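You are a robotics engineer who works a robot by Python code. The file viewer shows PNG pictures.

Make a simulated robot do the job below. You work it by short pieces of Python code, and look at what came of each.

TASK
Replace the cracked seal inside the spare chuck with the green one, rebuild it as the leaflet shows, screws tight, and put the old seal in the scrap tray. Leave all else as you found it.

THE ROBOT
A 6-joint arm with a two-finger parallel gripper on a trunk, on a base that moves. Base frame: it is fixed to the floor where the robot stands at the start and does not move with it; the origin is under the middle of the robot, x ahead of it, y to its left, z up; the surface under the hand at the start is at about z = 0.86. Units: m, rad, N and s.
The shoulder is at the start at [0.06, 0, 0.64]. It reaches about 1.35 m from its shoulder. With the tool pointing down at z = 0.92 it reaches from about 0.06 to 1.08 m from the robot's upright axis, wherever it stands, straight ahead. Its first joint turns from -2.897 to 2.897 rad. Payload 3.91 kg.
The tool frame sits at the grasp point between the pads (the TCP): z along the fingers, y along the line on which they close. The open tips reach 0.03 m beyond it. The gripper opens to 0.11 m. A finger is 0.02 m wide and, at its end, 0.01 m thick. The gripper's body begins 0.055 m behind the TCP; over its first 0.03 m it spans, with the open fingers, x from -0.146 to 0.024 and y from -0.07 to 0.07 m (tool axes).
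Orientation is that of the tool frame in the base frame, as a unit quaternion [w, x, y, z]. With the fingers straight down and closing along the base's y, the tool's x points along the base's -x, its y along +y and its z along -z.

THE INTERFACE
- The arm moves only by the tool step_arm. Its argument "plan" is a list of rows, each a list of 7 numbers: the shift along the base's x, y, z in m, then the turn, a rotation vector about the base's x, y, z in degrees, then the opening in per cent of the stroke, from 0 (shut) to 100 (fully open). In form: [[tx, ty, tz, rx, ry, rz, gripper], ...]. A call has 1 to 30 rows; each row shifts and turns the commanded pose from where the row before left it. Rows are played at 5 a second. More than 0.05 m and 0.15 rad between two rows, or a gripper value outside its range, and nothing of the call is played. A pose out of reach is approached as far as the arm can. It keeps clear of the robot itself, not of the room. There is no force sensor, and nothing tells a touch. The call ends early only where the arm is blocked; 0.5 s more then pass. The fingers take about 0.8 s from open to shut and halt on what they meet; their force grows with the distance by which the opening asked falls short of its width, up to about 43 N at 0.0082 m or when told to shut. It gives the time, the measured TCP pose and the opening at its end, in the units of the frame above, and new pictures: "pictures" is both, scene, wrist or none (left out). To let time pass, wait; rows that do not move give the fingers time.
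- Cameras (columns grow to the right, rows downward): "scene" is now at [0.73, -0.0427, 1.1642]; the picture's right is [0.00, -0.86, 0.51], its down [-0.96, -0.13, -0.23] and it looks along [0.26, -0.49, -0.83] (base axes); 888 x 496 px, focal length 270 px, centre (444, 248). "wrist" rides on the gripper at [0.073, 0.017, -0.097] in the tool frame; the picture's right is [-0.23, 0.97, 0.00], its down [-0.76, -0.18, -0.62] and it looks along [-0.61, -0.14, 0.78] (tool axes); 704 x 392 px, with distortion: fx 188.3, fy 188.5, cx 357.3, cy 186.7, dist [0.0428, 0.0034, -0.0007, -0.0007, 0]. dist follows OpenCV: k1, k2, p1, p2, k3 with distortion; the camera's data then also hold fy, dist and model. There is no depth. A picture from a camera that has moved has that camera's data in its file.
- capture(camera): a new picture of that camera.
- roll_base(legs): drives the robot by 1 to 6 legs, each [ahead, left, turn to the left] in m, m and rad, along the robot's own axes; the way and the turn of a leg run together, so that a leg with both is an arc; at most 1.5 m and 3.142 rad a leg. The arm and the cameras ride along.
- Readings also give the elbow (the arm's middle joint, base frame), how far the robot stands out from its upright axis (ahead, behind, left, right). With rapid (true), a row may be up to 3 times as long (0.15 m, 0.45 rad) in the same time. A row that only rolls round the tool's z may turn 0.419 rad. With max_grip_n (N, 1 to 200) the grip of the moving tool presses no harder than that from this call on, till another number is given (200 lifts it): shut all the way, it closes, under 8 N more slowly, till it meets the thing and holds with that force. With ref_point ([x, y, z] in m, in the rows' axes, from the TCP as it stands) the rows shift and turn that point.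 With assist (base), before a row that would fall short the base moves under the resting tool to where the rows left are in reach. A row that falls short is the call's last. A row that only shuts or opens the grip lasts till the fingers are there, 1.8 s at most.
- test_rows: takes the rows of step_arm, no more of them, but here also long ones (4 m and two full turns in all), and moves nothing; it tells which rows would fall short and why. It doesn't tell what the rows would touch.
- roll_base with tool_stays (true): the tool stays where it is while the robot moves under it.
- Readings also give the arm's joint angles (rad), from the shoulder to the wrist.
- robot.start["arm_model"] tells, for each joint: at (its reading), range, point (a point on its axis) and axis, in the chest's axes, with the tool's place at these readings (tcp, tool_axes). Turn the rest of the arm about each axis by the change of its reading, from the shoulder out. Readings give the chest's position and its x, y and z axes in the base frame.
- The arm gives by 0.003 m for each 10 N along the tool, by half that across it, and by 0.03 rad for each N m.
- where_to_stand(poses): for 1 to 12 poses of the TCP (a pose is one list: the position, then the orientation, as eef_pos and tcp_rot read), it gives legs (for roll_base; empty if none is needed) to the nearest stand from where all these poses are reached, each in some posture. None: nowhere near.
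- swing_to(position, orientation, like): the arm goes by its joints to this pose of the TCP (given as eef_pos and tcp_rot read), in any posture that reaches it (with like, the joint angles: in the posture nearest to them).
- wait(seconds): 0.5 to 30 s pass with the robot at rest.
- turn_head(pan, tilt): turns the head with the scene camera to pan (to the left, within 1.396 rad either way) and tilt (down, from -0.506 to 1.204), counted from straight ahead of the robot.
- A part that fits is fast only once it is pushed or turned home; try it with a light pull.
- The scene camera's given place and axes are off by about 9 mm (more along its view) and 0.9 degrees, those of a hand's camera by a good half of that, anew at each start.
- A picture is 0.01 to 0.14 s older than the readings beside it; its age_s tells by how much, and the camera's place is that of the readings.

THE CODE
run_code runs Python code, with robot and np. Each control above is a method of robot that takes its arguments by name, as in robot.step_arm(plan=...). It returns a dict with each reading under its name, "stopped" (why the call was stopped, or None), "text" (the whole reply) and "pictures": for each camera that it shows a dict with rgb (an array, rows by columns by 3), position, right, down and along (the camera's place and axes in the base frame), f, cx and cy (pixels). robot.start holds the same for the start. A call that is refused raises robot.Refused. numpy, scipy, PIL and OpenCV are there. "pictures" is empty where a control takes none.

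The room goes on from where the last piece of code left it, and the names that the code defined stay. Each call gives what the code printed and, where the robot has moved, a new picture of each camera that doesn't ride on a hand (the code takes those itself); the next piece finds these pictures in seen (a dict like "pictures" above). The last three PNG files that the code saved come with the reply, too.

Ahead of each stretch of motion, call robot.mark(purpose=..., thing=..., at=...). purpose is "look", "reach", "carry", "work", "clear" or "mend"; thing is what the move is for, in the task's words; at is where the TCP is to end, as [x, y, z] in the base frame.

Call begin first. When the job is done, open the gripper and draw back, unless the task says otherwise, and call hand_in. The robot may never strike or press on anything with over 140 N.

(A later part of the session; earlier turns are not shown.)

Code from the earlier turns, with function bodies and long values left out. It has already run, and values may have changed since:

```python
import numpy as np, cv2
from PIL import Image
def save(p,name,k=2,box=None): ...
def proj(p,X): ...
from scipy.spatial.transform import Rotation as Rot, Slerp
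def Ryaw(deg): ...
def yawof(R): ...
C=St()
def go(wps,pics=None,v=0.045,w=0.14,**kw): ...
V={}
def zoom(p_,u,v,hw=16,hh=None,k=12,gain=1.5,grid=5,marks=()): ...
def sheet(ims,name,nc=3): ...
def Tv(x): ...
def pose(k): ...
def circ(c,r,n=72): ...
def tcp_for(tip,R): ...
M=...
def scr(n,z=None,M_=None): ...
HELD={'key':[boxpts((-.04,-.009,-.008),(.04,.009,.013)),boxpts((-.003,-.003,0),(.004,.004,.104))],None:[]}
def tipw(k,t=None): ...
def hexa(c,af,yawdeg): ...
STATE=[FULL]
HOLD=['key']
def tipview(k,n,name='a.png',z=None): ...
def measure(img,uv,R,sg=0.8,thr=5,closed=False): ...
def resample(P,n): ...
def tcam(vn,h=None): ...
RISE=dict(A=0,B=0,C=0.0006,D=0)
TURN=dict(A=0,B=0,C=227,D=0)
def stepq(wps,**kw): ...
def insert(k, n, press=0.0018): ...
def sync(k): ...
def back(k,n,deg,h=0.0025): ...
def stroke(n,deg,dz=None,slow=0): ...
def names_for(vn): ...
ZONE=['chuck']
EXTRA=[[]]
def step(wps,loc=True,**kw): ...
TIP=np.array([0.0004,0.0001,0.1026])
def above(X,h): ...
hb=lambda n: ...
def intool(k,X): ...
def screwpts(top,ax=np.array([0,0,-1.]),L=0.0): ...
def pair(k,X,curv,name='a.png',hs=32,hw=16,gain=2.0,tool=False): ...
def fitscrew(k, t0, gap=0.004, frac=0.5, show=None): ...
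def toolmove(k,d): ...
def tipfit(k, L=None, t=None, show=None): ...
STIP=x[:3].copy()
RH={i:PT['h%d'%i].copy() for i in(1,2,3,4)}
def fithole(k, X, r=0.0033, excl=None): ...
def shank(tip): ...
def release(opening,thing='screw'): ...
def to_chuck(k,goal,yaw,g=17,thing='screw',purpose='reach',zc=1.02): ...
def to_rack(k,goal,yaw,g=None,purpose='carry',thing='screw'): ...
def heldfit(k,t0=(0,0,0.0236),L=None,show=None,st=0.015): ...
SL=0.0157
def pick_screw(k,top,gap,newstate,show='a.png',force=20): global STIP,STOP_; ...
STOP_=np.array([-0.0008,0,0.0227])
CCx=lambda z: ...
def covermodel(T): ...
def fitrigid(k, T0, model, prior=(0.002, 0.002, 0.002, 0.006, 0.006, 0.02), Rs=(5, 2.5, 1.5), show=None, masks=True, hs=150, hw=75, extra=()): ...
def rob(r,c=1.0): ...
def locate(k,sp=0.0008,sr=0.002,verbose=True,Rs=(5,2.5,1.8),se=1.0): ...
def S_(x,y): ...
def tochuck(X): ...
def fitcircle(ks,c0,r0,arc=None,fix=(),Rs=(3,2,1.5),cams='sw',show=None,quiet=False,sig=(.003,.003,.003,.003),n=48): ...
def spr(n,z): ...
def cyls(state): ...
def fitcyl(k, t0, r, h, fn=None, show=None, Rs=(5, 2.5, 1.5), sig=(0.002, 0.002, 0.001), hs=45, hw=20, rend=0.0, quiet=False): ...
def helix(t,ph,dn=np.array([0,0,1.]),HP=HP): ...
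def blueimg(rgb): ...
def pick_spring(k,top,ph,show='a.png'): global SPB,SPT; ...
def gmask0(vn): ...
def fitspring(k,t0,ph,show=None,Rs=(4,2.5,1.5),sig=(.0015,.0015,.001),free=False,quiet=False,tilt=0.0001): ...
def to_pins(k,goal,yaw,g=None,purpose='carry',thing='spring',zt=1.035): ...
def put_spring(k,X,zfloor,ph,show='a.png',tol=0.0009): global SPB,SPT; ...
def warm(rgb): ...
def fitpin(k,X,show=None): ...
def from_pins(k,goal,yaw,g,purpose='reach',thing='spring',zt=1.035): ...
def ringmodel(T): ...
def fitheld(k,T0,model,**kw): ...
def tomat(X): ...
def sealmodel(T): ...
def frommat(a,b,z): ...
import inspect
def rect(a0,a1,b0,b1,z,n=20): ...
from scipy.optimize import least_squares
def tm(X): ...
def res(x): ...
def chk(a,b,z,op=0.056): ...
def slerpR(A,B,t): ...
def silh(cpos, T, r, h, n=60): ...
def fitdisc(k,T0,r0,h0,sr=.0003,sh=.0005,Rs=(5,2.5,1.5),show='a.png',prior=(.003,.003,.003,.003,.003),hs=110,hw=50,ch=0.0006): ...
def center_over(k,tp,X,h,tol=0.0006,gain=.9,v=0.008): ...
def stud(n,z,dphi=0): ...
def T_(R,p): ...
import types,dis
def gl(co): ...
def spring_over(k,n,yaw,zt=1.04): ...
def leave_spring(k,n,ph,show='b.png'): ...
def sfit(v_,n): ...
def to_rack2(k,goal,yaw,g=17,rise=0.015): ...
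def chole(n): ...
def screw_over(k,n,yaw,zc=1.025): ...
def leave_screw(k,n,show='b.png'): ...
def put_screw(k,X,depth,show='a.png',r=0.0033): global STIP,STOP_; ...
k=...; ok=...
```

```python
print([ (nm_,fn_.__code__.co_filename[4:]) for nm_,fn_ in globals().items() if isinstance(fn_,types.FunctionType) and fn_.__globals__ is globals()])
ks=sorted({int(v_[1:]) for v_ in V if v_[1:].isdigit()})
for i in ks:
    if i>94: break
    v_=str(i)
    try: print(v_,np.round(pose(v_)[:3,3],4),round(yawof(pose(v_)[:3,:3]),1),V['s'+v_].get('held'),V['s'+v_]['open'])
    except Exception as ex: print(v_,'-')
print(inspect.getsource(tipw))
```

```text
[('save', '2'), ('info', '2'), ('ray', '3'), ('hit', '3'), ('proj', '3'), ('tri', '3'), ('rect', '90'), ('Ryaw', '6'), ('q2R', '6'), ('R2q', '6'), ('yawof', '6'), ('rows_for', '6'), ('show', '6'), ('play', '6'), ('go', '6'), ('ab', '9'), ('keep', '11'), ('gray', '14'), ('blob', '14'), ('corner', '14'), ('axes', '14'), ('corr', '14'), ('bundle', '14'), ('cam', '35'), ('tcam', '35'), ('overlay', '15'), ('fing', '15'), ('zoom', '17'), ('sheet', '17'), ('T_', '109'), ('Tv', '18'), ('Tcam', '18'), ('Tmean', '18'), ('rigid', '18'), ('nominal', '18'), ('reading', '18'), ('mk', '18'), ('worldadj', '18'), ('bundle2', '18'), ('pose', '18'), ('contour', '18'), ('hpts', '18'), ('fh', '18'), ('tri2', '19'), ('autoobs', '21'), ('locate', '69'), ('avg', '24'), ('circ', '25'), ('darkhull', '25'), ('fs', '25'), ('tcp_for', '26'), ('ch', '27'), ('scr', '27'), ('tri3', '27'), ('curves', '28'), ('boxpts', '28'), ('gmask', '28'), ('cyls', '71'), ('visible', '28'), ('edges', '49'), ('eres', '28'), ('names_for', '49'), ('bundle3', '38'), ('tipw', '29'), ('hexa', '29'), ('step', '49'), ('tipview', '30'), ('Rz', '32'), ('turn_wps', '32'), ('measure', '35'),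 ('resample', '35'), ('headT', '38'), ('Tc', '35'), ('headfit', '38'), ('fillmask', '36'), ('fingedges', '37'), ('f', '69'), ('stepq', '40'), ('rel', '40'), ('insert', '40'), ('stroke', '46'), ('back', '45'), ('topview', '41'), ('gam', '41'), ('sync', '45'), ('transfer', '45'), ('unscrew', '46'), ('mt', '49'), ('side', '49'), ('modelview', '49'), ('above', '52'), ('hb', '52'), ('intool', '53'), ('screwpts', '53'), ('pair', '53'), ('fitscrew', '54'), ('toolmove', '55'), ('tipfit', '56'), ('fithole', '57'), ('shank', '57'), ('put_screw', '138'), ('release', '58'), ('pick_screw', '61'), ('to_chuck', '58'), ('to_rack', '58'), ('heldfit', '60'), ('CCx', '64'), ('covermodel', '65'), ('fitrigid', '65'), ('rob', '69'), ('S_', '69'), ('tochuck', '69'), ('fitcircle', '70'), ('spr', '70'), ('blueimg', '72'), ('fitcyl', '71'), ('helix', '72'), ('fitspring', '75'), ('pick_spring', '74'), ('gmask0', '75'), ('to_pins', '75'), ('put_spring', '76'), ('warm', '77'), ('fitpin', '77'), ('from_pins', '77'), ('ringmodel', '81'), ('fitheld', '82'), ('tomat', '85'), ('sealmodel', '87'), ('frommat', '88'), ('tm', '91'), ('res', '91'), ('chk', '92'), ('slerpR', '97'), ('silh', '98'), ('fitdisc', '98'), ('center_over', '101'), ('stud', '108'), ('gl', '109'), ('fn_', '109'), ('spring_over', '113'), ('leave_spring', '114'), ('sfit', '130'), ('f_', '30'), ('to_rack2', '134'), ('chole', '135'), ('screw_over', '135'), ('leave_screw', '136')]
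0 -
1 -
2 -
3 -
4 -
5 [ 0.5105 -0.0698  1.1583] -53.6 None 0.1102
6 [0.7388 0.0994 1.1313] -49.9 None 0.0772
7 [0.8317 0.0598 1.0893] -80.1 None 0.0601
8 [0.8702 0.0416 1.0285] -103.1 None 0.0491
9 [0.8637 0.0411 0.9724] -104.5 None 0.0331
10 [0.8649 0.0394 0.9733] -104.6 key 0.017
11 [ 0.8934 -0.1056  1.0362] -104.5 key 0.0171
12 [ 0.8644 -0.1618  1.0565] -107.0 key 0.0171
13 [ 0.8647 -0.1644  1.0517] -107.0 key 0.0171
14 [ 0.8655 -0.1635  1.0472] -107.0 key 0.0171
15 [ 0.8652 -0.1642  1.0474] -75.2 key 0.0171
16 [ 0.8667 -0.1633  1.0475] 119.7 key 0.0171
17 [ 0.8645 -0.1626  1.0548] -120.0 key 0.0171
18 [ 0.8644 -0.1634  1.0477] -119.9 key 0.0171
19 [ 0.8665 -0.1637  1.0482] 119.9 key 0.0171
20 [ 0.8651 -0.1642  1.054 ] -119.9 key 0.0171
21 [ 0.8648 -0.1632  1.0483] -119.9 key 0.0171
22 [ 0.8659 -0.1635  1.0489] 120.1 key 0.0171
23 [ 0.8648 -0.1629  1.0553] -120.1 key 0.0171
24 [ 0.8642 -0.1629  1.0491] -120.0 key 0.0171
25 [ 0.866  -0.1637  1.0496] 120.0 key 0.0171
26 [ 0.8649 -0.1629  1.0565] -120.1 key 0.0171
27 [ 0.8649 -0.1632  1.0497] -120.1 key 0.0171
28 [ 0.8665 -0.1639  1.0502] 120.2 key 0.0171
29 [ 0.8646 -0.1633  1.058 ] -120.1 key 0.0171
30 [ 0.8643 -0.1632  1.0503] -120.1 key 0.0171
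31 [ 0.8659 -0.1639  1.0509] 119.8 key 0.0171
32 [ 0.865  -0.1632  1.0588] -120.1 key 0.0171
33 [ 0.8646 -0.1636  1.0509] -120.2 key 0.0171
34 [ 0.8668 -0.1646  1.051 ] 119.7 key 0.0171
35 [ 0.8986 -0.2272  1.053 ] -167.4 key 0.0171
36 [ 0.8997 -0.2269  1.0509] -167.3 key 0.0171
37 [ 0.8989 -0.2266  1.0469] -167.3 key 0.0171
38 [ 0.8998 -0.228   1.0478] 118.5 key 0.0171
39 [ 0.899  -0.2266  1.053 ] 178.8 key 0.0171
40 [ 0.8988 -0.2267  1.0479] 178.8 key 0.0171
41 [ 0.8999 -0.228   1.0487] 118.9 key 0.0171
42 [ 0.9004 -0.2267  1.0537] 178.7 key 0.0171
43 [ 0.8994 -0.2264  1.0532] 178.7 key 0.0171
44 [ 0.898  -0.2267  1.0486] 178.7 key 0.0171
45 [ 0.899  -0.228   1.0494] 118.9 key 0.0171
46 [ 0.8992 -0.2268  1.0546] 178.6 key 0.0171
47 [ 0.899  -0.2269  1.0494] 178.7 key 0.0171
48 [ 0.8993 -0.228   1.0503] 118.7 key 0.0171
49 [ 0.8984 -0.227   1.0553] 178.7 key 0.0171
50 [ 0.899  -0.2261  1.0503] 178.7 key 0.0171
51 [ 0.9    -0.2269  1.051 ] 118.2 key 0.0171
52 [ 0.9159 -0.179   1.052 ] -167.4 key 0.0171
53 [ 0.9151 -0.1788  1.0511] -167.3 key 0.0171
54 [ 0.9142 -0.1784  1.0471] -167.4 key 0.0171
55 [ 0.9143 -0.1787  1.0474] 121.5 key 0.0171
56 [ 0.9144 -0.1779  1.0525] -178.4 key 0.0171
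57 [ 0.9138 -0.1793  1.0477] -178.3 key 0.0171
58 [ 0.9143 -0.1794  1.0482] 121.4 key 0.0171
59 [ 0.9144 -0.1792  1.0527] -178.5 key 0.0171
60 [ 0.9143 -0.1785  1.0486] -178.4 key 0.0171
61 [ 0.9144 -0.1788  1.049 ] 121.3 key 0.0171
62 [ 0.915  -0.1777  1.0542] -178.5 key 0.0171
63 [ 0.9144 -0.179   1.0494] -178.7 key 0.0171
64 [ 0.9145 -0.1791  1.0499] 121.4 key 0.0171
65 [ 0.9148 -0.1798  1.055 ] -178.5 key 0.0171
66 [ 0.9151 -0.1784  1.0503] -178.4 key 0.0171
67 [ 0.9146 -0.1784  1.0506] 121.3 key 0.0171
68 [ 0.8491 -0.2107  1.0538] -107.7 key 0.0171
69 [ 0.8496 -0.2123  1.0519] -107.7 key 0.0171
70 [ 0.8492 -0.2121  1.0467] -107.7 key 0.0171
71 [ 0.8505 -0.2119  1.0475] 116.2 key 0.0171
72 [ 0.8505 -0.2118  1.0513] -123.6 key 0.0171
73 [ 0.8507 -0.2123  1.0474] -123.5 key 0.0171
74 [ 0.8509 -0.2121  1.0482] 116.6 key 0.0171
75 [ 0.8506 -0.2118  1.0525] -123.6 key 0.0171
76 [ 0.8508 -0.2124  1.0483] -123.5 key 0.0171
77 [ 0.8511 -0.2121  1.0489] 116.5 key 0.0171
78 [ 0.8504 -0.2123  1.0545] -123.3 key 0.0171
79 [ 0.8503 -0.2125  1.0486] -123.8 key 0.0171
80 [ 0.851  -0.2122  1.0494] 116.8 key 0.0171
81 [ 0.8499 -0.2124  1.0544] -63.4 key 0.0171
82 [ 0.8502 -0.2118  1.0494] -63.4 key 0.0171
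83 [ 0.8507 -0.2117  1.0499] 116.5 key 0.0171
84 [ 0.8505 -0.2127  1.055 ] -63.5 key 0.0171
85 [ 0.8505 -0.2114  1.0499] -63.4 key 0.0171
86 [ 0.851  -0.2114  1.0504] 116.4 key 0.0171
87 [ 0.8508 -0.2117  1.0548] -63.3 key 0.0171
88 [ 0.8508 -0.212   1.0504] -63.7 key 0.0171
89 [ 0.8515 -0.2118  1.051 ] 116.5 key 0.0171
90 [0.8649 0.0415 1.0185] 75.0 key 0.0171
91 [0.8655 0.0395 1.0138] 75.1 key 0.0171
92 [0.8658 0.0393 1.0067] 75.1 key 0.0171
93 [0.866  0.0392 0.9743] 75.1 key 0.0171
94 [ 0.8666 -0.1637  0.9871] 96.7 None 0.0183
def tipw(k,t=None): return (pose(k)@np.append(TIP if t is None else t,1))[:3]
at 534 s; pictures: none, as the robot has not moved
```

```python
sheet([Image.fromarray(V['s'+v_]['rgb']) for v_ in ['9','10','90','93']],'a.png',nc=2)
sheet([Image.fromarray(V['w'+v_]['rgb']) for v_ in ['9','10','90','93']],'b.png',nc=2)
print(HELD['key'])
```

```text
[array([[-0.04 , -0.009, -0.008],
       [-0.04 , -0.009,  0.013],
       [-0.04 ,  0.009, -0.008],
       [-0.04 ,  0.009,  0.013],
       [ 0.04 , -0.009, -0.008],
       [ 0.04 , -0.009,  0.013],
       [ 0.04 ,  0.009, -0.008],
       [ 0.04 ,  0.009,  0.013]]), array([[-0.003, -0.003,  0.   ],
       [-0.003, -0.003,  0.104],
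       [-0.003,  0.004,  0.   ],
       [-0.003,  0.004,  0.104],
       [ 0.004, -0.003,  0.   ],
       [ 0.004, -0.003,  0.104],
       [ 0.004,  0.004,  0.   ],
       [ 0.004,  0.004,  0.104]])]
at 534 s; pictures: a.png, b.png
```

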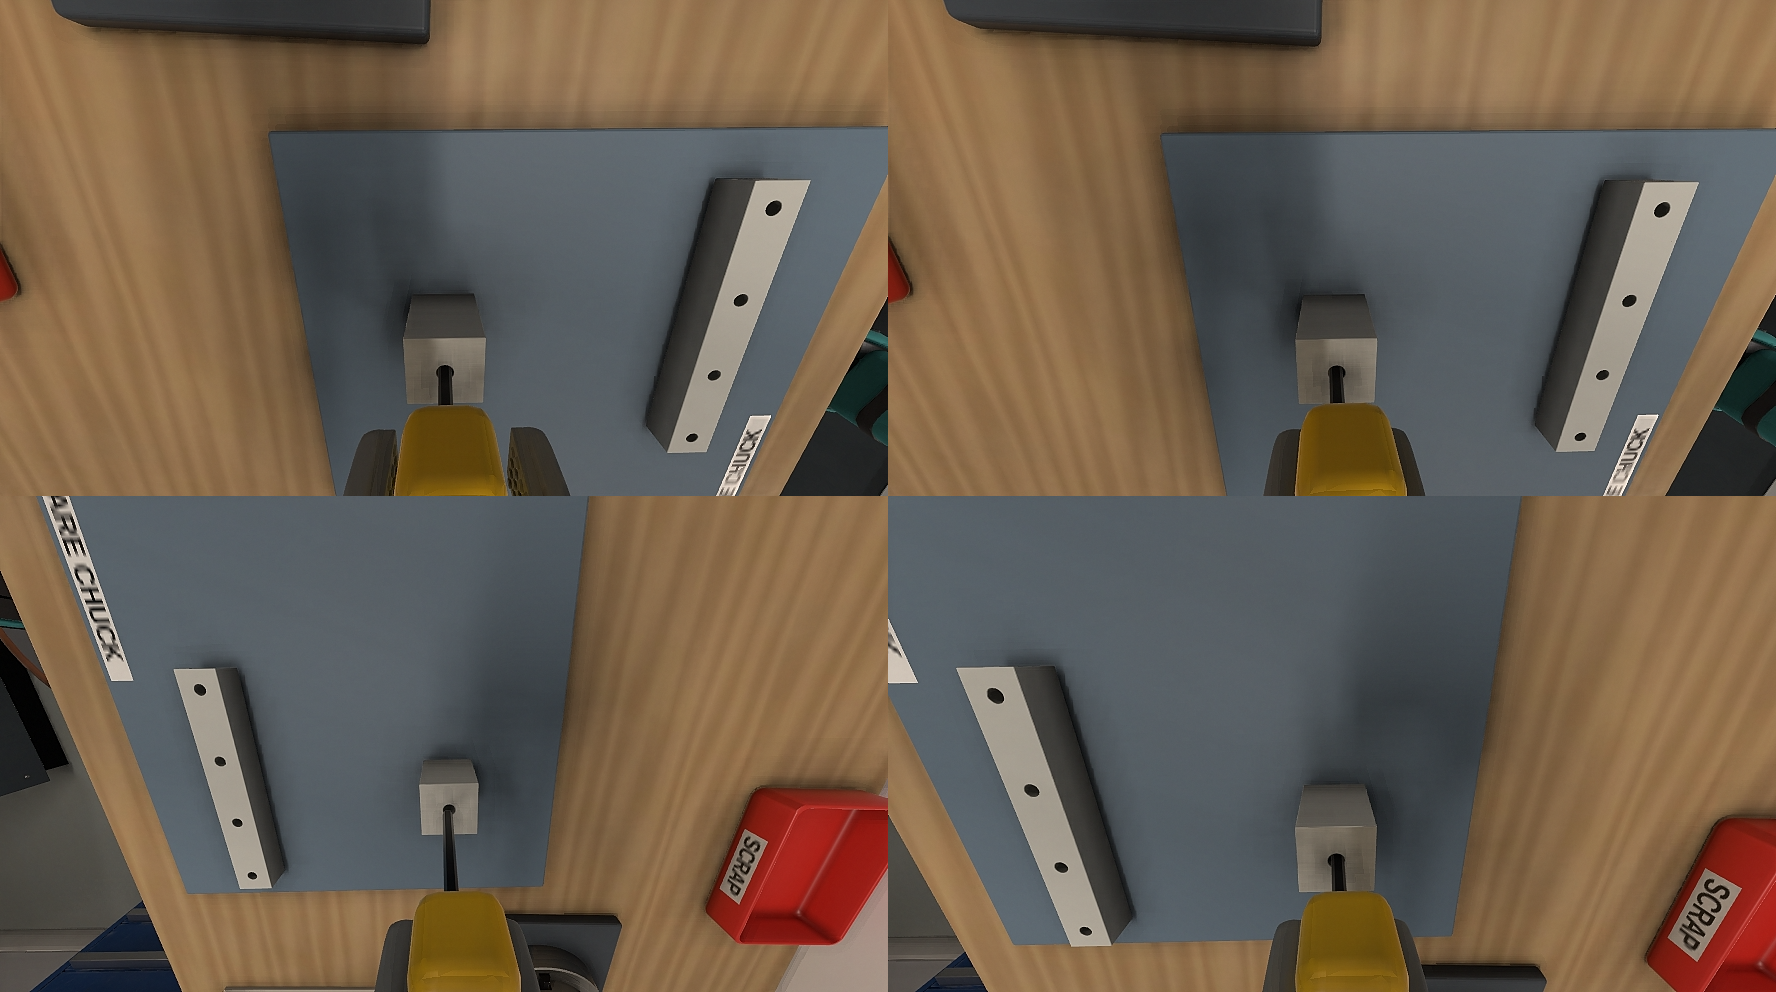

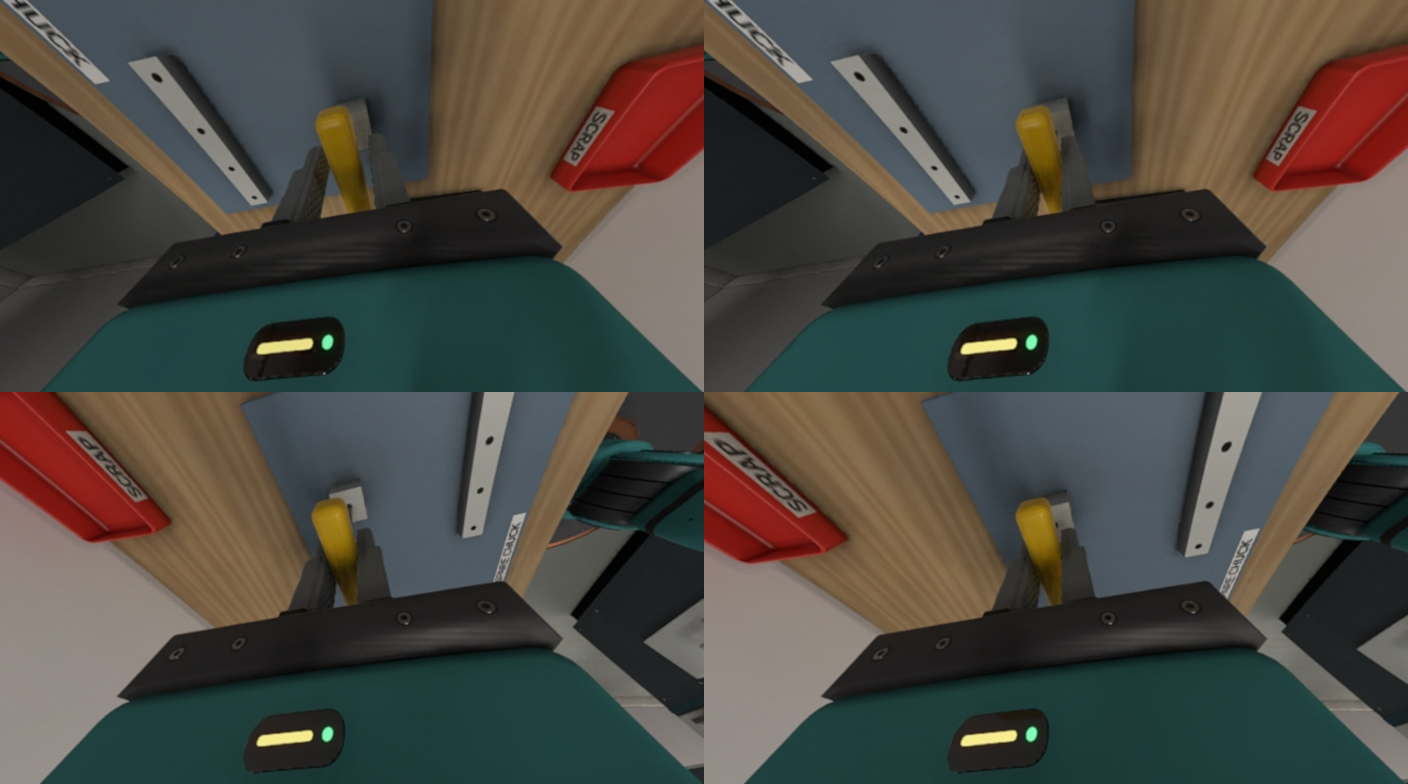

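```python
sync(k); ZONE[0]='mat'; RK=Ryaw(75.3); KH=np.array([0.8653,0.0401,0.9735]); p=C.p.copy()
robot.mark(purpose='reach',thing='hex key',at=KH.tolist())
k=step([(p+[0,0.005,0.02],None,None),([0.866,-0.09,1.03],Ryaw(85),30),([0.8653,0.02,1.033],RK,34),(KH+[0,0,0.042],None,34,0.012),(None,None,None),(None,None,None)])
save(V['w'+k],'a.png',4,(270,50,430,210))
```

```text
t 536.7 pos [0.8662, 0.0416, 1.0154] err [ 0.9  1.5 -0.1] yaw 75.21 zax [-0.0035 -0.0052 -1.    ] open 0.0379 q [0.183, 0.058, 0.0, 1.607, -0.005, 1.473, -1.908] stopped None
pose 246 [0.8659 0.0421 1.0153] vs read [-0.2  0.7 -0.2  0.4 -0.4 -0.8] vs cmd [ 0.6  2.  -0.2] [-4.1  2.  -3. ] med 0.17 n 225
at 537 s; pictures: scene, a.png
```

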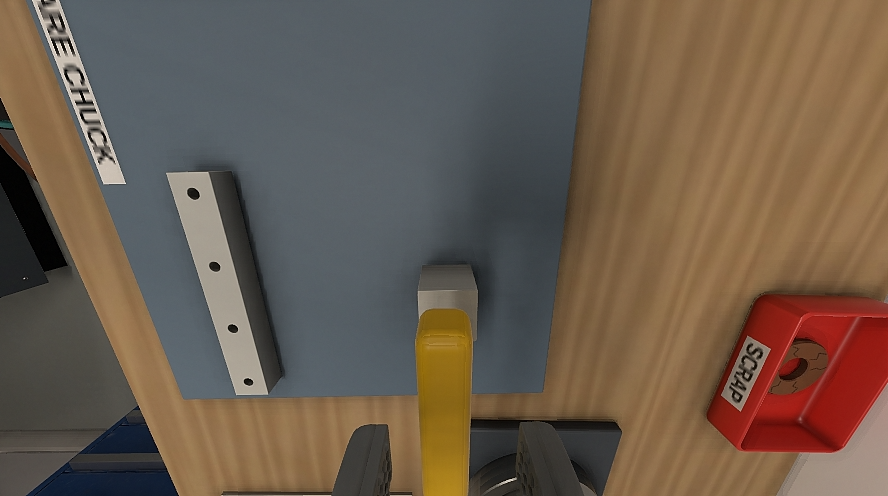

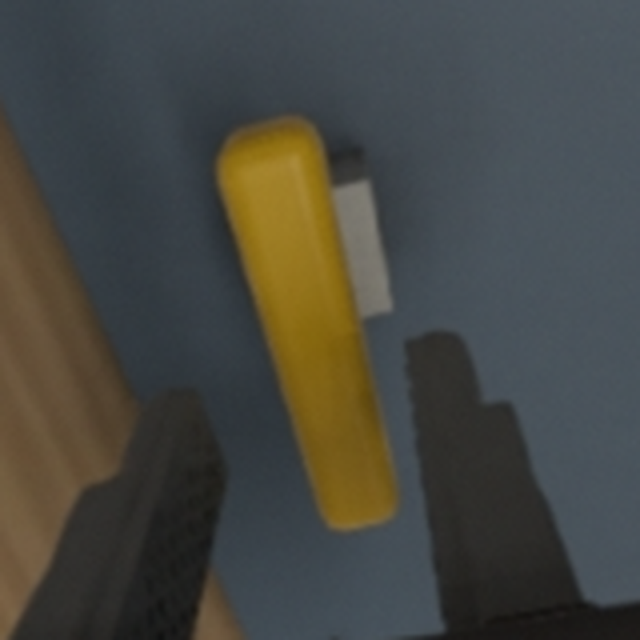

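```python
def yel(rgb):
    a=rgb.astype(float); s=a.sum(2)+25; y=((a[...,0]+a[...,1])/2-a[...,2])/s*3
    return np.repeat(np.clip(y*170,0,255)[...,None],3,2).astype(np.uint8)
_s=np.array([[np.cos(t_)*np.cos(p_),np.cos(t_)*np.sin(p_),np.sin(t_)] for t_ in np.radians(np.arange(-80,81,16)) for p_ in np.radians(np.arange(0,360,15))])
def keypts(T,d):
    r=d[3]; P=_s*r+np.sign(_s)*(np.array(d[:3])-r); return P@T[:3,:3].T+T[:3,3]
def fitkey(ks,T0s,d0,free=False,show=None,Rs=(8,4,2),tp=.01):
    n=len(ks); x0=np.r_[np.zeros(6*n),d0]; x=x0.copy(); sg=np.r_[np.tile([.004,.004,.002,.02,tp,.03],n),[.003 if free else 1e-6]*4]
    VW=[(i,c_,tcam(c_+k_),yel(V[c_+k_]['rgb']),k_) for i,k_ in enumerate(ks) for c_ in 'sw']
    for R in Rs:
        E=[]
        for i,c_,c,im,k_ in VW:
            uv=proj(c,keypts(T0s[i]@Tv(x[6*i:6*i+6]),x[-4:])); hull=cv2.convexHull(uv.astype(np.float32))[:,0]; hull=resample(np.vstack([hull,hull[:1]]),140 if c_=='s' else 70)
            I,U,nn=measure(im,hull,R if c_=='s' else max(2,R*.5),0.8 if c_=='s' else .5,12)
            if len(I)==0: continue
            nn=nn*np.sign(((U-uv.mean(0))*nn).sum(1))[:,None]
            if c_=='w' and T0s[i][2,3]<0.02: ok=U[:,1]<135
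            else: ok=U[:,1]<(490 if c_=='s' else 200)
            E.append((i,c,U[ok],nn[ok],0.3 if c_=='w' else 0))
        f=lambda x: np.concatenate([rob(((proj(c,keypts(T0s[i]@Tv(x[6*i:6*i+6]),x[-4:]))@nn.T).max(0)-(U*nn).sum(1))/(.7 if R<4 else 2)) for i,c,U,nn,b in E]+[(x-x0)/sg])
        sol=least_squares(f,x,x_scale=np.r_[np.tile([.001]*3+[.01]*3,n),[.001]*4]); x=sol.x
    Ts=[T0s[i]@Tv(x[6*i:6*i+6]) for i in range(n)]
    for k_,T in zip(ks,Ts): print('  key',k_,np.round(T[:3,3]*1000,2),'rot',np.round(Rot.from_matrix(T[:3,:3]).as_rotvec()*1000,1),'world',np.round(tipw(k_,T[:3,3]),4))
    print('  dims',np.round(x[-4:]*1000,2),'med %.2f'%np.median(np.abs(sol.fun)))
    if show:
        ims=[]
        for i,c_,c,im,k_ in VW[:2]:
            uv=proj(c,keypts(Ts[i],x[-4:])); hull=cv2.convexHull(uv.astype(np.float32))[:,0]; hull=resample(np.vstack([hull,hull[:1]]),120)
            ims.append(zoom(V[c_+k_],*( (450,400) if c_=='s' else (345,135)),110 if c_=='s' else 60,None,3 if c_=='s' else 6,1.3,0,[hull]))
        sheet(ims,show)
    return Ts,x[-4:]
T0s=[T_(np.eye(3),intool(k,[0.8653,0.0401,0.971])+[0,0.002,0]),T_(np.eye(3),[0,0,0.0025]),T_(np.eye(3),[0,0,0.0025]),T_(np.eye(3),[0,0,0.0025]),T_(np.eye(3),intool('8',[0.8653,0.0401,0.971]))]
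Ts,KD=fitkey([k,'90','10','14','8'],T0s,[0.04,0.009,0.010,0.004],free=True,show='a.png')
```

```text
key 246 [ 3.79  2.73 43.78] rot [13.4  1.8  3. ] world [0.8622 0.039  0.9716]
  key 90 [-1.   -0.2   3.05] rot [-1.6  0.9 -4.6] world [0.8653 0.0424 1.0155]
  key 10 [-1.17  0.1   3.13] rot [-8.5 -3.2 -5.1] world [0.8647 0.0382 0.9701]
  key 14 [-1.58 -0.09  2.77] rot [-8.7 -3.4 -6.7] world [ 0.8649 -0.165   1.0445]
  key 8 [-3.1  -4.6  57.53] rot [13.8  2.9 11.1] world [0.865  0.0399 0.971 ]
  dims [40.76  8.84  8.56  5.4 ] med 0.59
at 537 s; pictures: a.png
```

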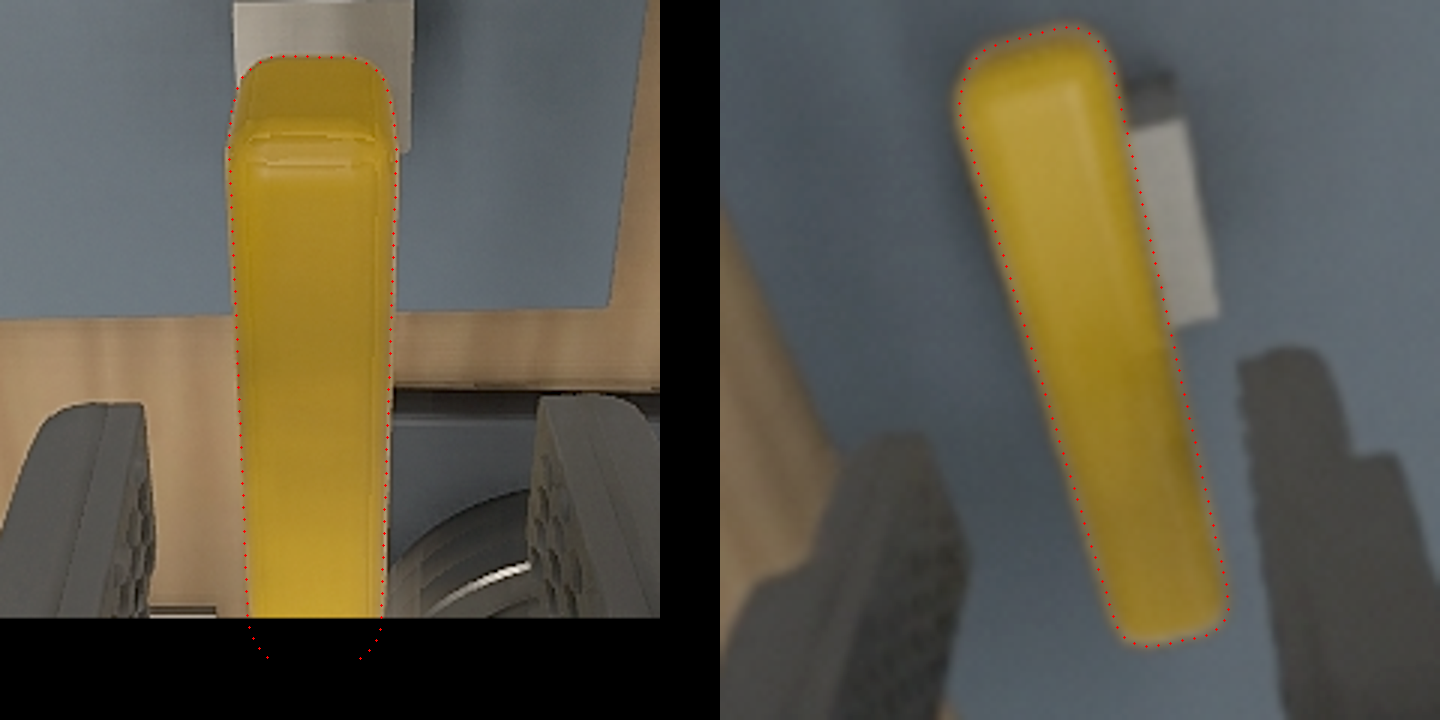

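```python
HC=tipw(k,Ts[0][:3,3]); HM=np.array([0.8653,0.0401,0.8905]); up=(HC-HM)/np.linalg.norm(HC-HM)
ykey=yawof(pose(k)[:3,:3]@Rot.from_rotvec([0,0,Rot.from_matrix(Ts[0][:3,:3]).as_rotvec()[2]]).as_matrix()); print(up,ykey)
RL=Rot.from_rotvec(np.cross([0,0,1],up)).as_matrix()@Ryaw(ykey)
G=HC+up*0.0022; sync(k)
k=step([(G+up*0.026,RL,32,0.02),(G,RL,28,0.01),(None,None,None),(None,None,None)])
Ts2,_=fitkey([k],[T_(np.eye(3),intool(k,HC))],KD,show='a.png')
print('hole in tool',np.round(intool(k,[0.8653,0.0401,0.91])*1000,2),np.round(intool(k,HM)*1000,2))
```

```text
[-0.03838502 -0.01389484  0.99916641] 74.9559902809121
t 538.3 pos [0.8616, 0.0368, 0.9748] err [-0.5 -2.1  1. ] yaw 75.07 zax [ 0.0374  0.0136 -0.9992] open 0.0309 q [0.206, 0.051, 0.0, 1.691, 0.037, 1.374, -1.936] stopped None
pose 247 [0.8606 0.0377 0.9741] vs read [ 0.2  0.5 -0.2  0.3 -0.5 -0.6] vs cmd [-1.5 -1.2  0.4] [1.8 0.2 0.4] med 0.16 n 203
  key 247 [-1.32 -1.31  4.42] rot [-6.6  3.8 -7.7] world [0.8624 0.0387 0.9698]
  dims [40.76  8.84  8.56  5.4 ] med 0.58
hole in tool [-1.91 -1.78 64.3 ] [-1.42 -1.14 83.78]
at 538 s; pictures: scene, a.png
```

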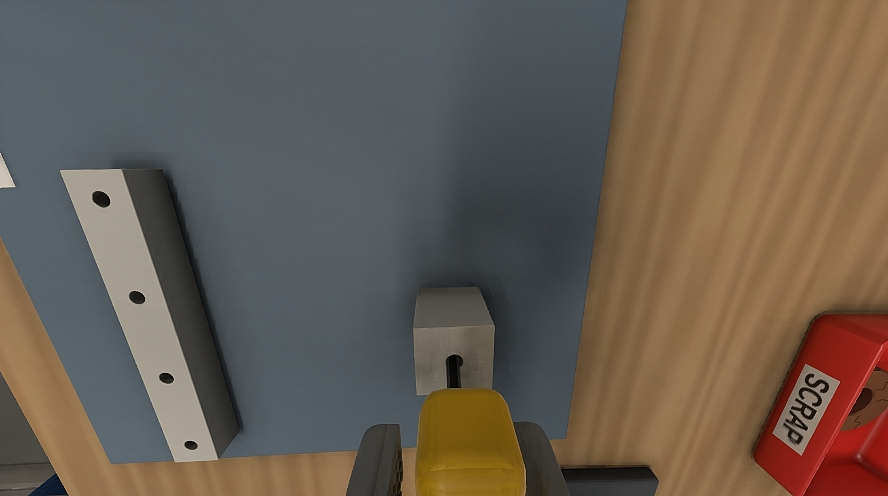

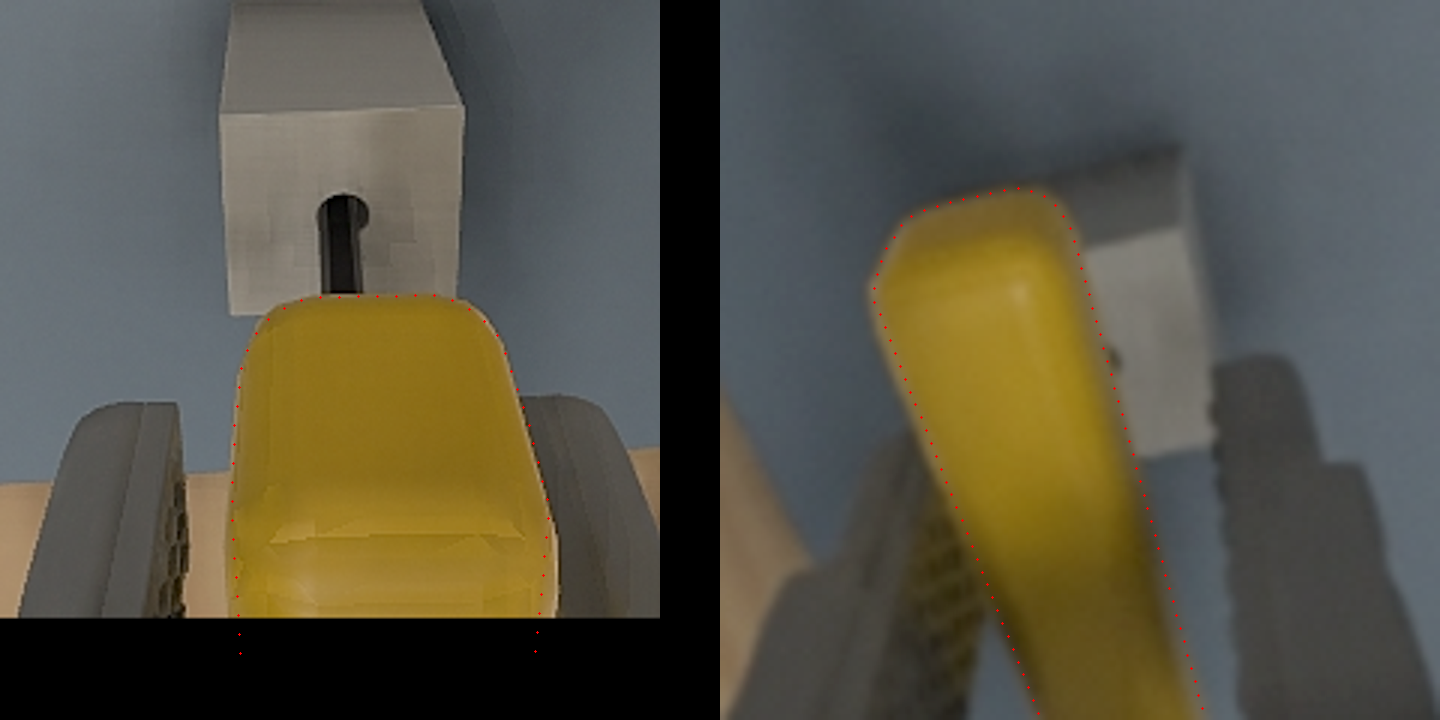

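```python
sync(k)
go([(toolmove(k,[-0.0012,-0.0012,0.001]),None,None),(None,None,None),(None,None,0)],max_grip_n=200); HOLD[0]='key'
robot.mark(purpose='carry',thing='hex key',at=(scr('C')+[0,0,0.11]).tolist())
L0=np.linalg.norm(C.p-HM)
k=step([(HM+[0,0,L0+0.008],RK,None,0.004),(HM+[0,0,L0+0.05],None,None,0.014),(None,None,None),(None,None,None)])
Ts3,_=fitkey([k],[T_(np.eye(3),[-0.001,0,0.003])],KD)
ims=[]
for v_ in (k,'90'):
    c=tcam('s'+v_); ims.append(zoom(V['s'+v_],450,350,25,55,7,2,5,[proj(c,hexa(TIP,.005,0)),proj(c,hexa([0,0,0.05],.005,0))]))
    c=tcam('w'+v_); ims.append(zoom(V['w'+v_],348,120,12,24,16,2,5,[proj(c,hexa(TIP,.005,0))]))
sheet(ims,'a.png',nc=4); print(C.last['opening'])
```

```text
t 539.2 pos [0.8633, 0.0366, 0.973] err [ 1.2 -2.  -0.2] yaw 74.98 zax [ 0.035   0.0168 -0.9992] open 0.017 q [0.204, 0.054, 0.0, 1.689, 0.035, 1.375, -1.932] stopped None
t 540.9 pos [0.8664, 0.0401, 1.023] err [ 1.1  0.  -0.3] yaw 75.05 zax [ 0.0037 -0.0048 -1.    ] open 0.017 q [0.187, 0.058, 0.0, 1.593, 0.0, 1.484, -1.908] stopped None
pose 248 [0.8656 0.0405 1.0231] vs read [-0.4  0.7 -0.   0.9 -0.4 -0.7] vs cmd [ 0.3  0.4 -0.2] [-3.  -3.2 -5.6] med 0.16 n 226
  key 248 [-1.17 -0.19  3.07] rot [ 3.4  1.1 -6.5] world [0.8661 0.0415 1.02  ]
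  dims [40.76  8.84  8.56  5.4 ] med 0.48
0.017
at 541 s; pictures: scene, a.png
```

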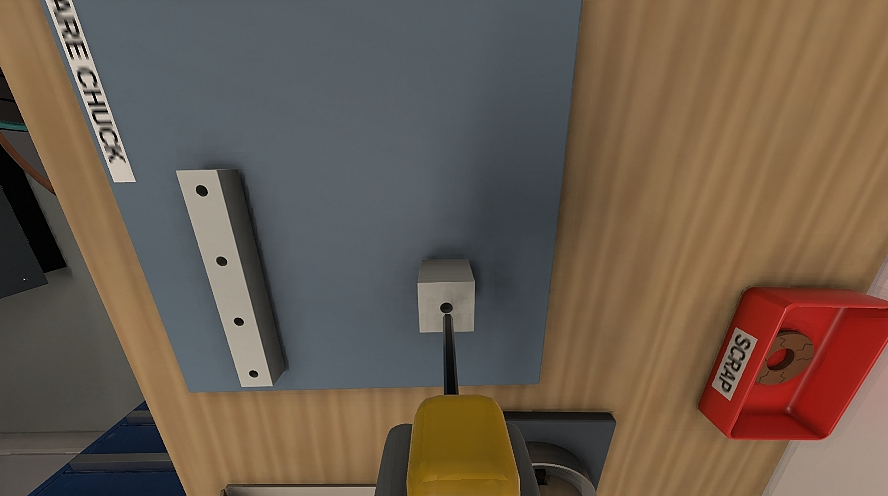

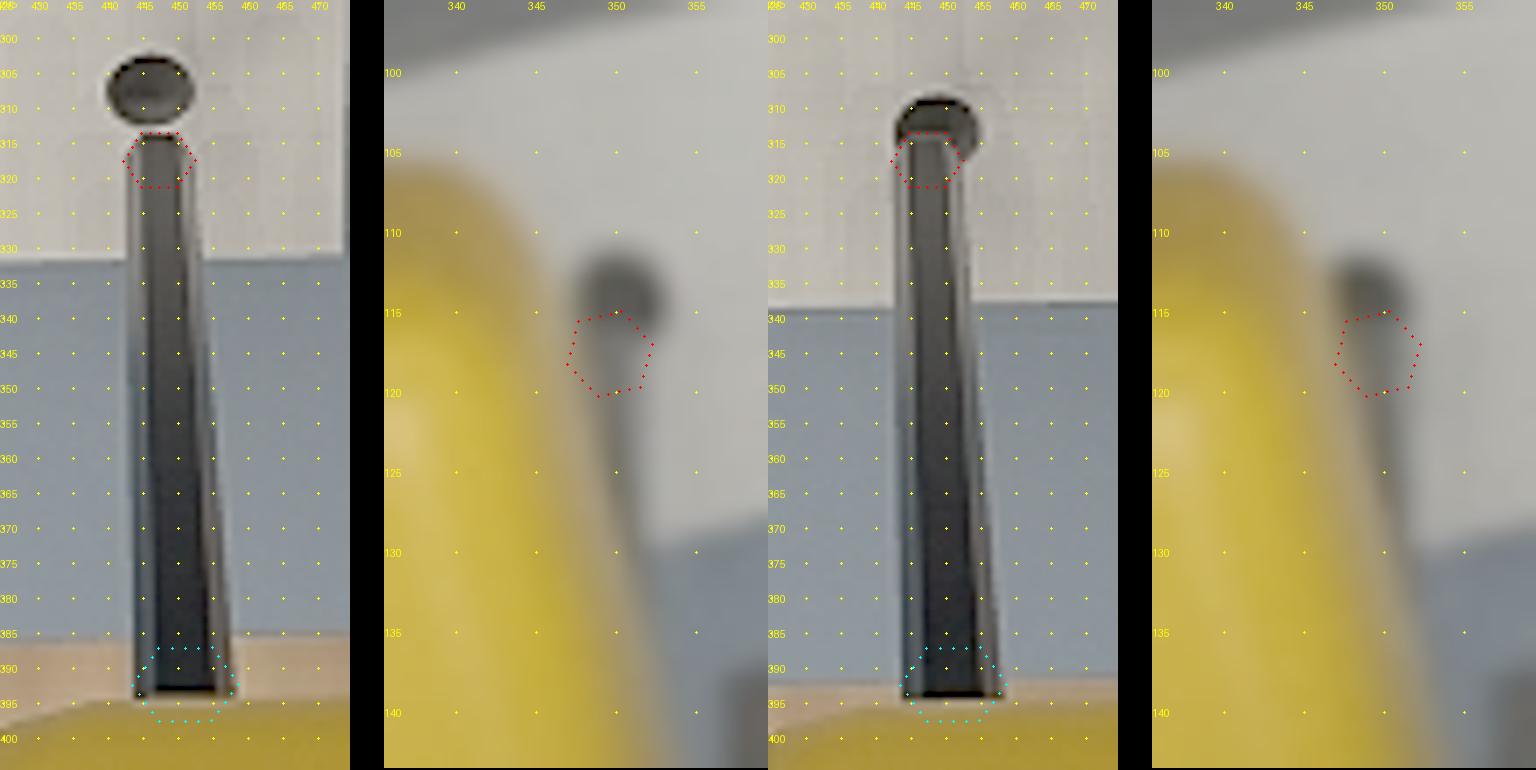

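```python
sync(k); ZONE[0]='chuck'; STATE[0]=('cover','A','B','C','D'); EXTRA[0]=[]
for n in 'ABCD': TURN[n]=0; RISE[n]=0.0041
RISE['C']=0.0043
R0=Ryaw(119.5); goal=tcp_for(scr('C')+[0,0,RISE['C']+0.004],R0)
robot.mark(purpose='reach',thing='screw',at=goal.tolist())
k=step([([0.8655,0.0,1.06],Ryaw(85),None),([0.8655,-0.135,1.072],R0,None),(goal+[0,0,0.008],None,None,0.02),(goal,None,None,0.006),(None,None,None),(None,None,None)]); sync(k)
tipview(k,'C','a.png',z=0.951); print(C.last['joints allow a turn about the tool\'s z of'])
```

```text
t 544.0 pos [0.8667, 0.0216, 1.0336] err [  1.  184.6 -24.2] yaw 136.46 zax [ 7.0e-04  1.9e-03 -1.0e+00] open 0.017 q [0.209, 0.079, 0.0, 1.55, 0.0, 1.51, -3.005] stopped None
pose 249 [0.8665 0.0216 1.0331] vs read [-0.   0.3 -0.5  1.1 -0.6 -0.2] vs cmd [  0.8 184.6 -24.7] [  2.1  -1.  296.5] med 0.20 n 119
tip-screw [  0.98 184.92 -16.43] yaw 136.49
[5.934, 0.0]
at 544 s; pictures: scene, a.png
```

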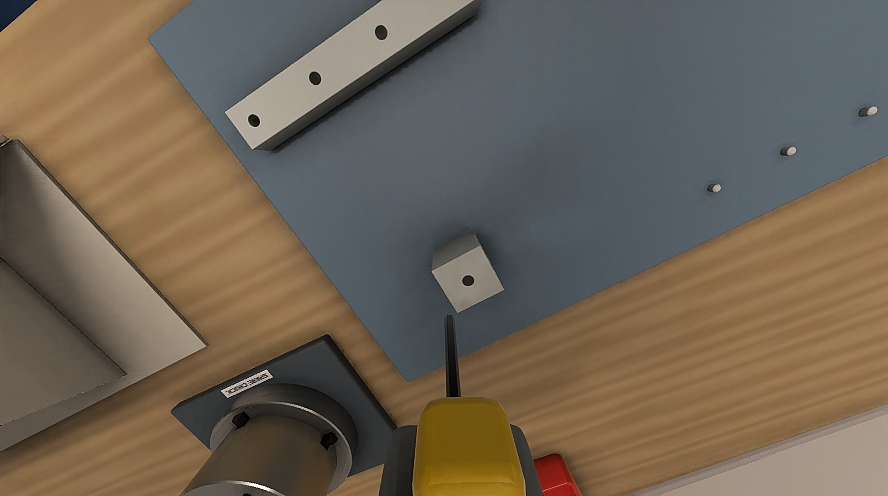

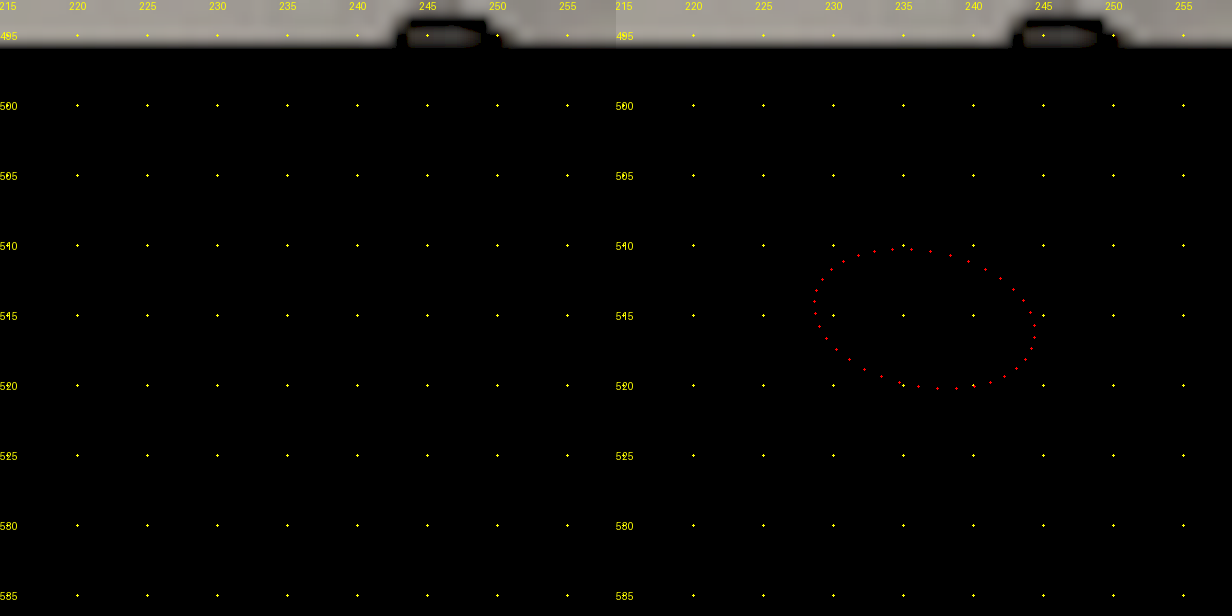

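```python
R0=np.diag([-1.,1,-1]); print(yawof(Ryaw(30)))
C.R=Ryaw(136.4); sync(k)
RS=Ryaw(119.5); goal=tcp_for(scr('C')+[0,0,RISE['C']+0.006],RS)
robot.mark(purpose='reach',thing='screw',at=goal.tolist())
k=step([([0.8655,-0.03,1.065],Ryaw(122),None),([0.8655,-0.135,1.074],Ryaw(118),None),(goal+[0,0,0.007],None,None,0.02),(goal,RS,None,0.006),(None,None,None),(None,None,None)]); sync(k)
tipview(k,'C','a.png',z=0.951); print(C.last['joints allow a turn about the tool\'s z of'])
```

```text
29.999999999999996
t 546.3 pos [0.8653, -0.1648, 1.0597] err [-0.4 -1.8 -0.1] yaw 119.74 zax [-0.0037 -0.0025 -1.    ] open 0.017 q [0.407, 0.302, 0.0, 1.213, -0.005, 1.625, -2.909] stopped None
pose 250 [ 0.8654 -0.1648  1.0602] vs read [-0.1  0.1 -0.2  0.9 -0.7 -0.1] vs cmd [-0.3 -1.8  0.4] [-1.3  3.7  3.4] med 0.16 n 436
tip-screw [-0.64 -1.91 10.72] yaw 119.70
[5.934, 0.0]
at 546 s; pictures: scene, a.png
```

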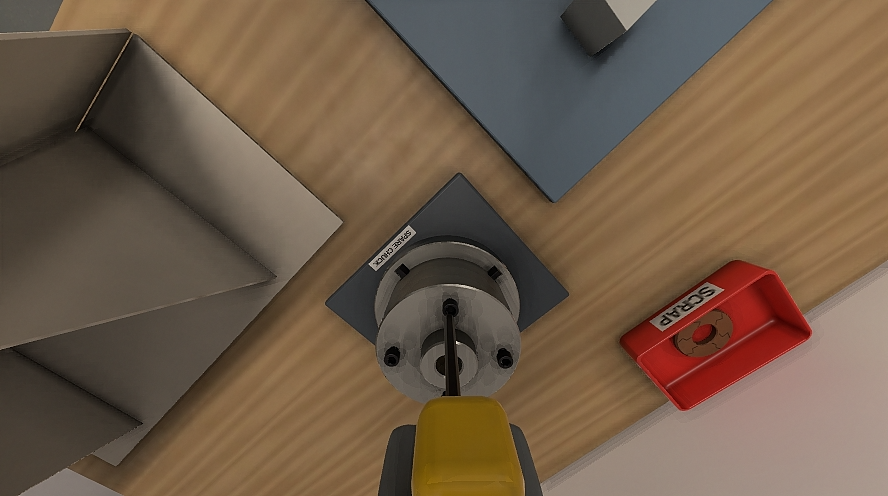

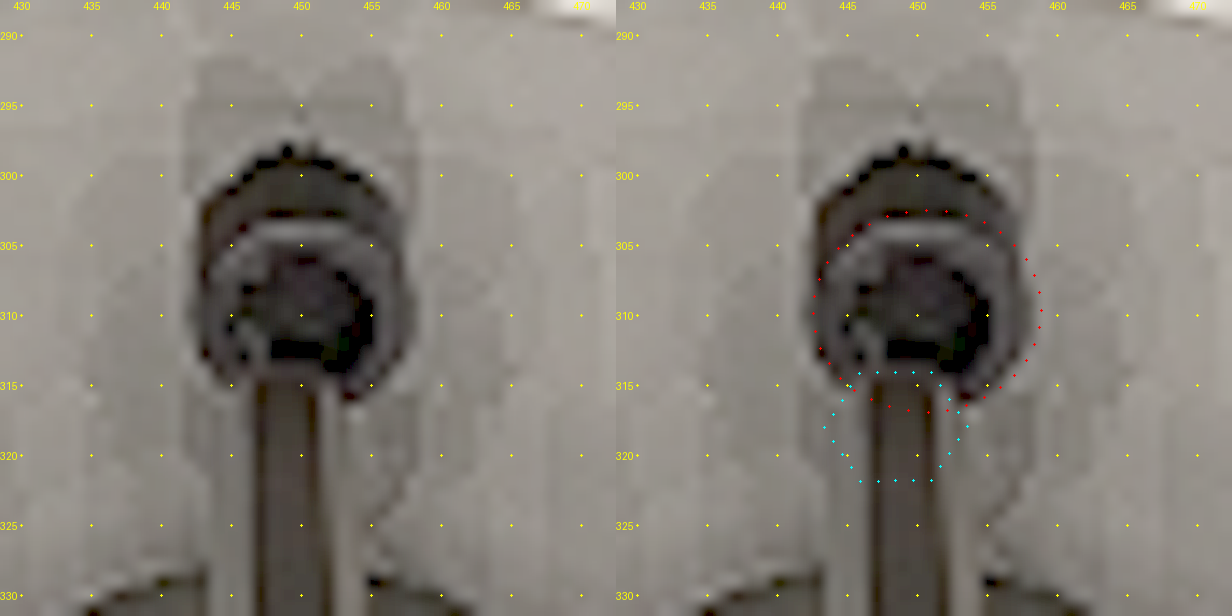

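```python
def drive(k,n,deg,slow=0,press=0.0012):
    k,ok=insert(k,n,press)
    if not ok: print('not in'); return k,False
    k,z=stroke(n,-deg,slow=slow); RISE[n]=z; return k,not C.last['stopped']
robot.mark(purpose='work',thing='screw',at=(scr('C')+[0,0,0.1]).tolist())
k,ok=drive(k,'C',239.5,slow=24)
tipview(k,'C','a.png',z=M['zs']+RISE['C'])
```

```text
trim [0.42 0.41 6.19]
  252 insert C [ 0.08 -0.61  1.49] depth 2.81 press 1.37
  253 stroke C total -240 [-0.06  0.04  1.25] rise 3.80 press 1.81 yaw lag -0.80 open 0.017 q7 1.26
tip-screw [-0.06  0.04  1.25] yaw -119.20
at 551 s; pictures: scene, a.png
```

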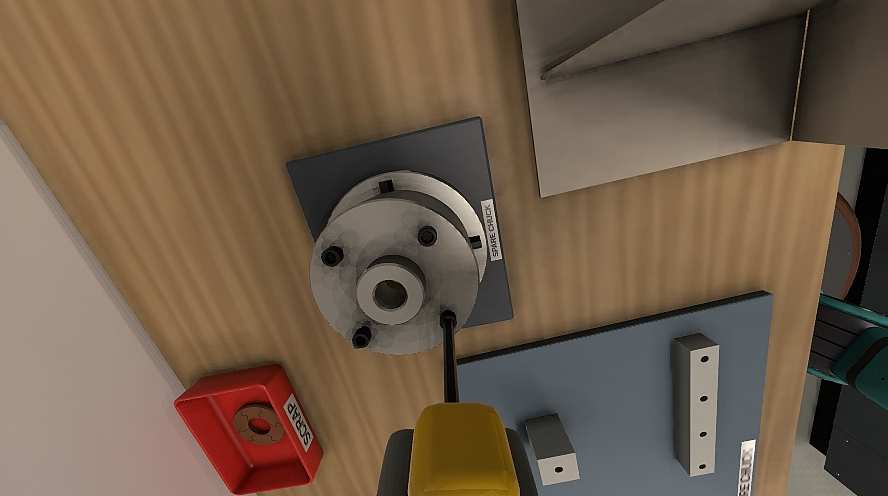

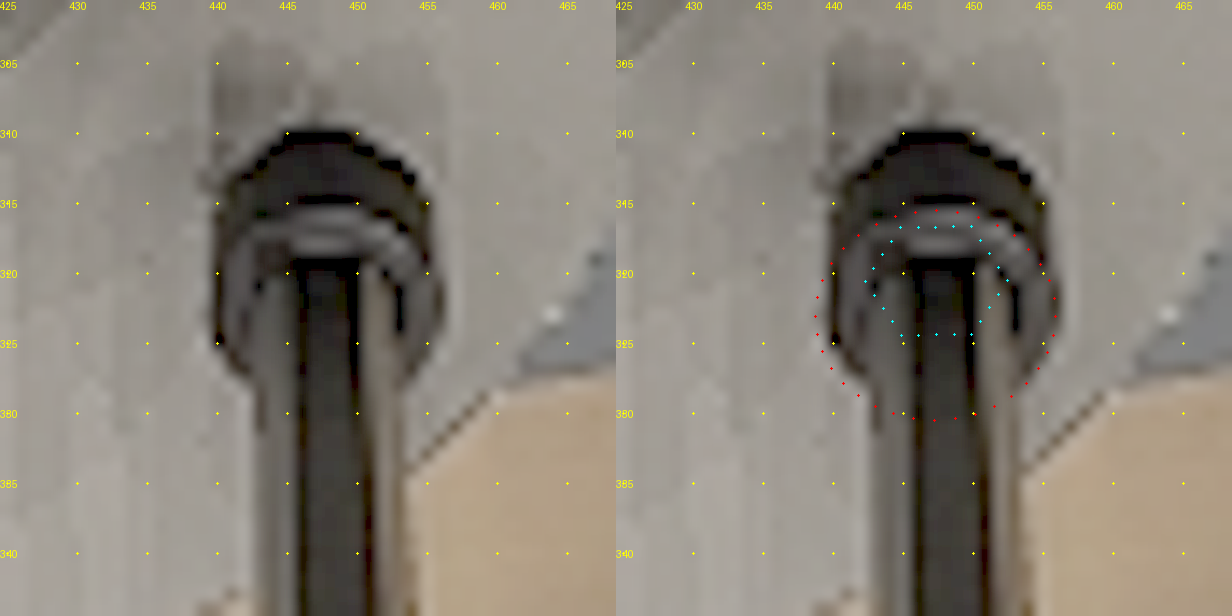

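```python
for i in range(3):
    k=back(k,'C',239.5); k,ok=drive(k,'C',239.5)
    if not ok: break
```

```text
254 hover [0.24 0.52 4.54]
  255 insert C [-0.08 -0.73  0.9 ] depth 2.90 press 0.90
  256 stroke C total -479 [-0.05  0.06  0.5 ] rise 3.05 press 1.16 yaw lag -0.52 open 0.017 q7 1.264
  257 hover [-0.39  0.77  4.25]
  258 insert C [-0.03 -0.83  0.11] depth 2.94 press 0.86
  259 stroke C total -718 [ 0.01 -0.03 -0.09] rise 2.46 press 1.32 yaw lag -0.10 open 0.017 q7 1.272
  260 hover [ 0.08 -0.37  3.06]
  261 insert C [-0.16 -0.88 -0.07] depth 2.52 press 1.28
  262 stroke C total -958 [ 0.03  0.02 -0.8 ] rise 1.75 press 1.21 yaw lag -0.19 open 0.017 q7 1.269
at 572 s; pictures: scene
```

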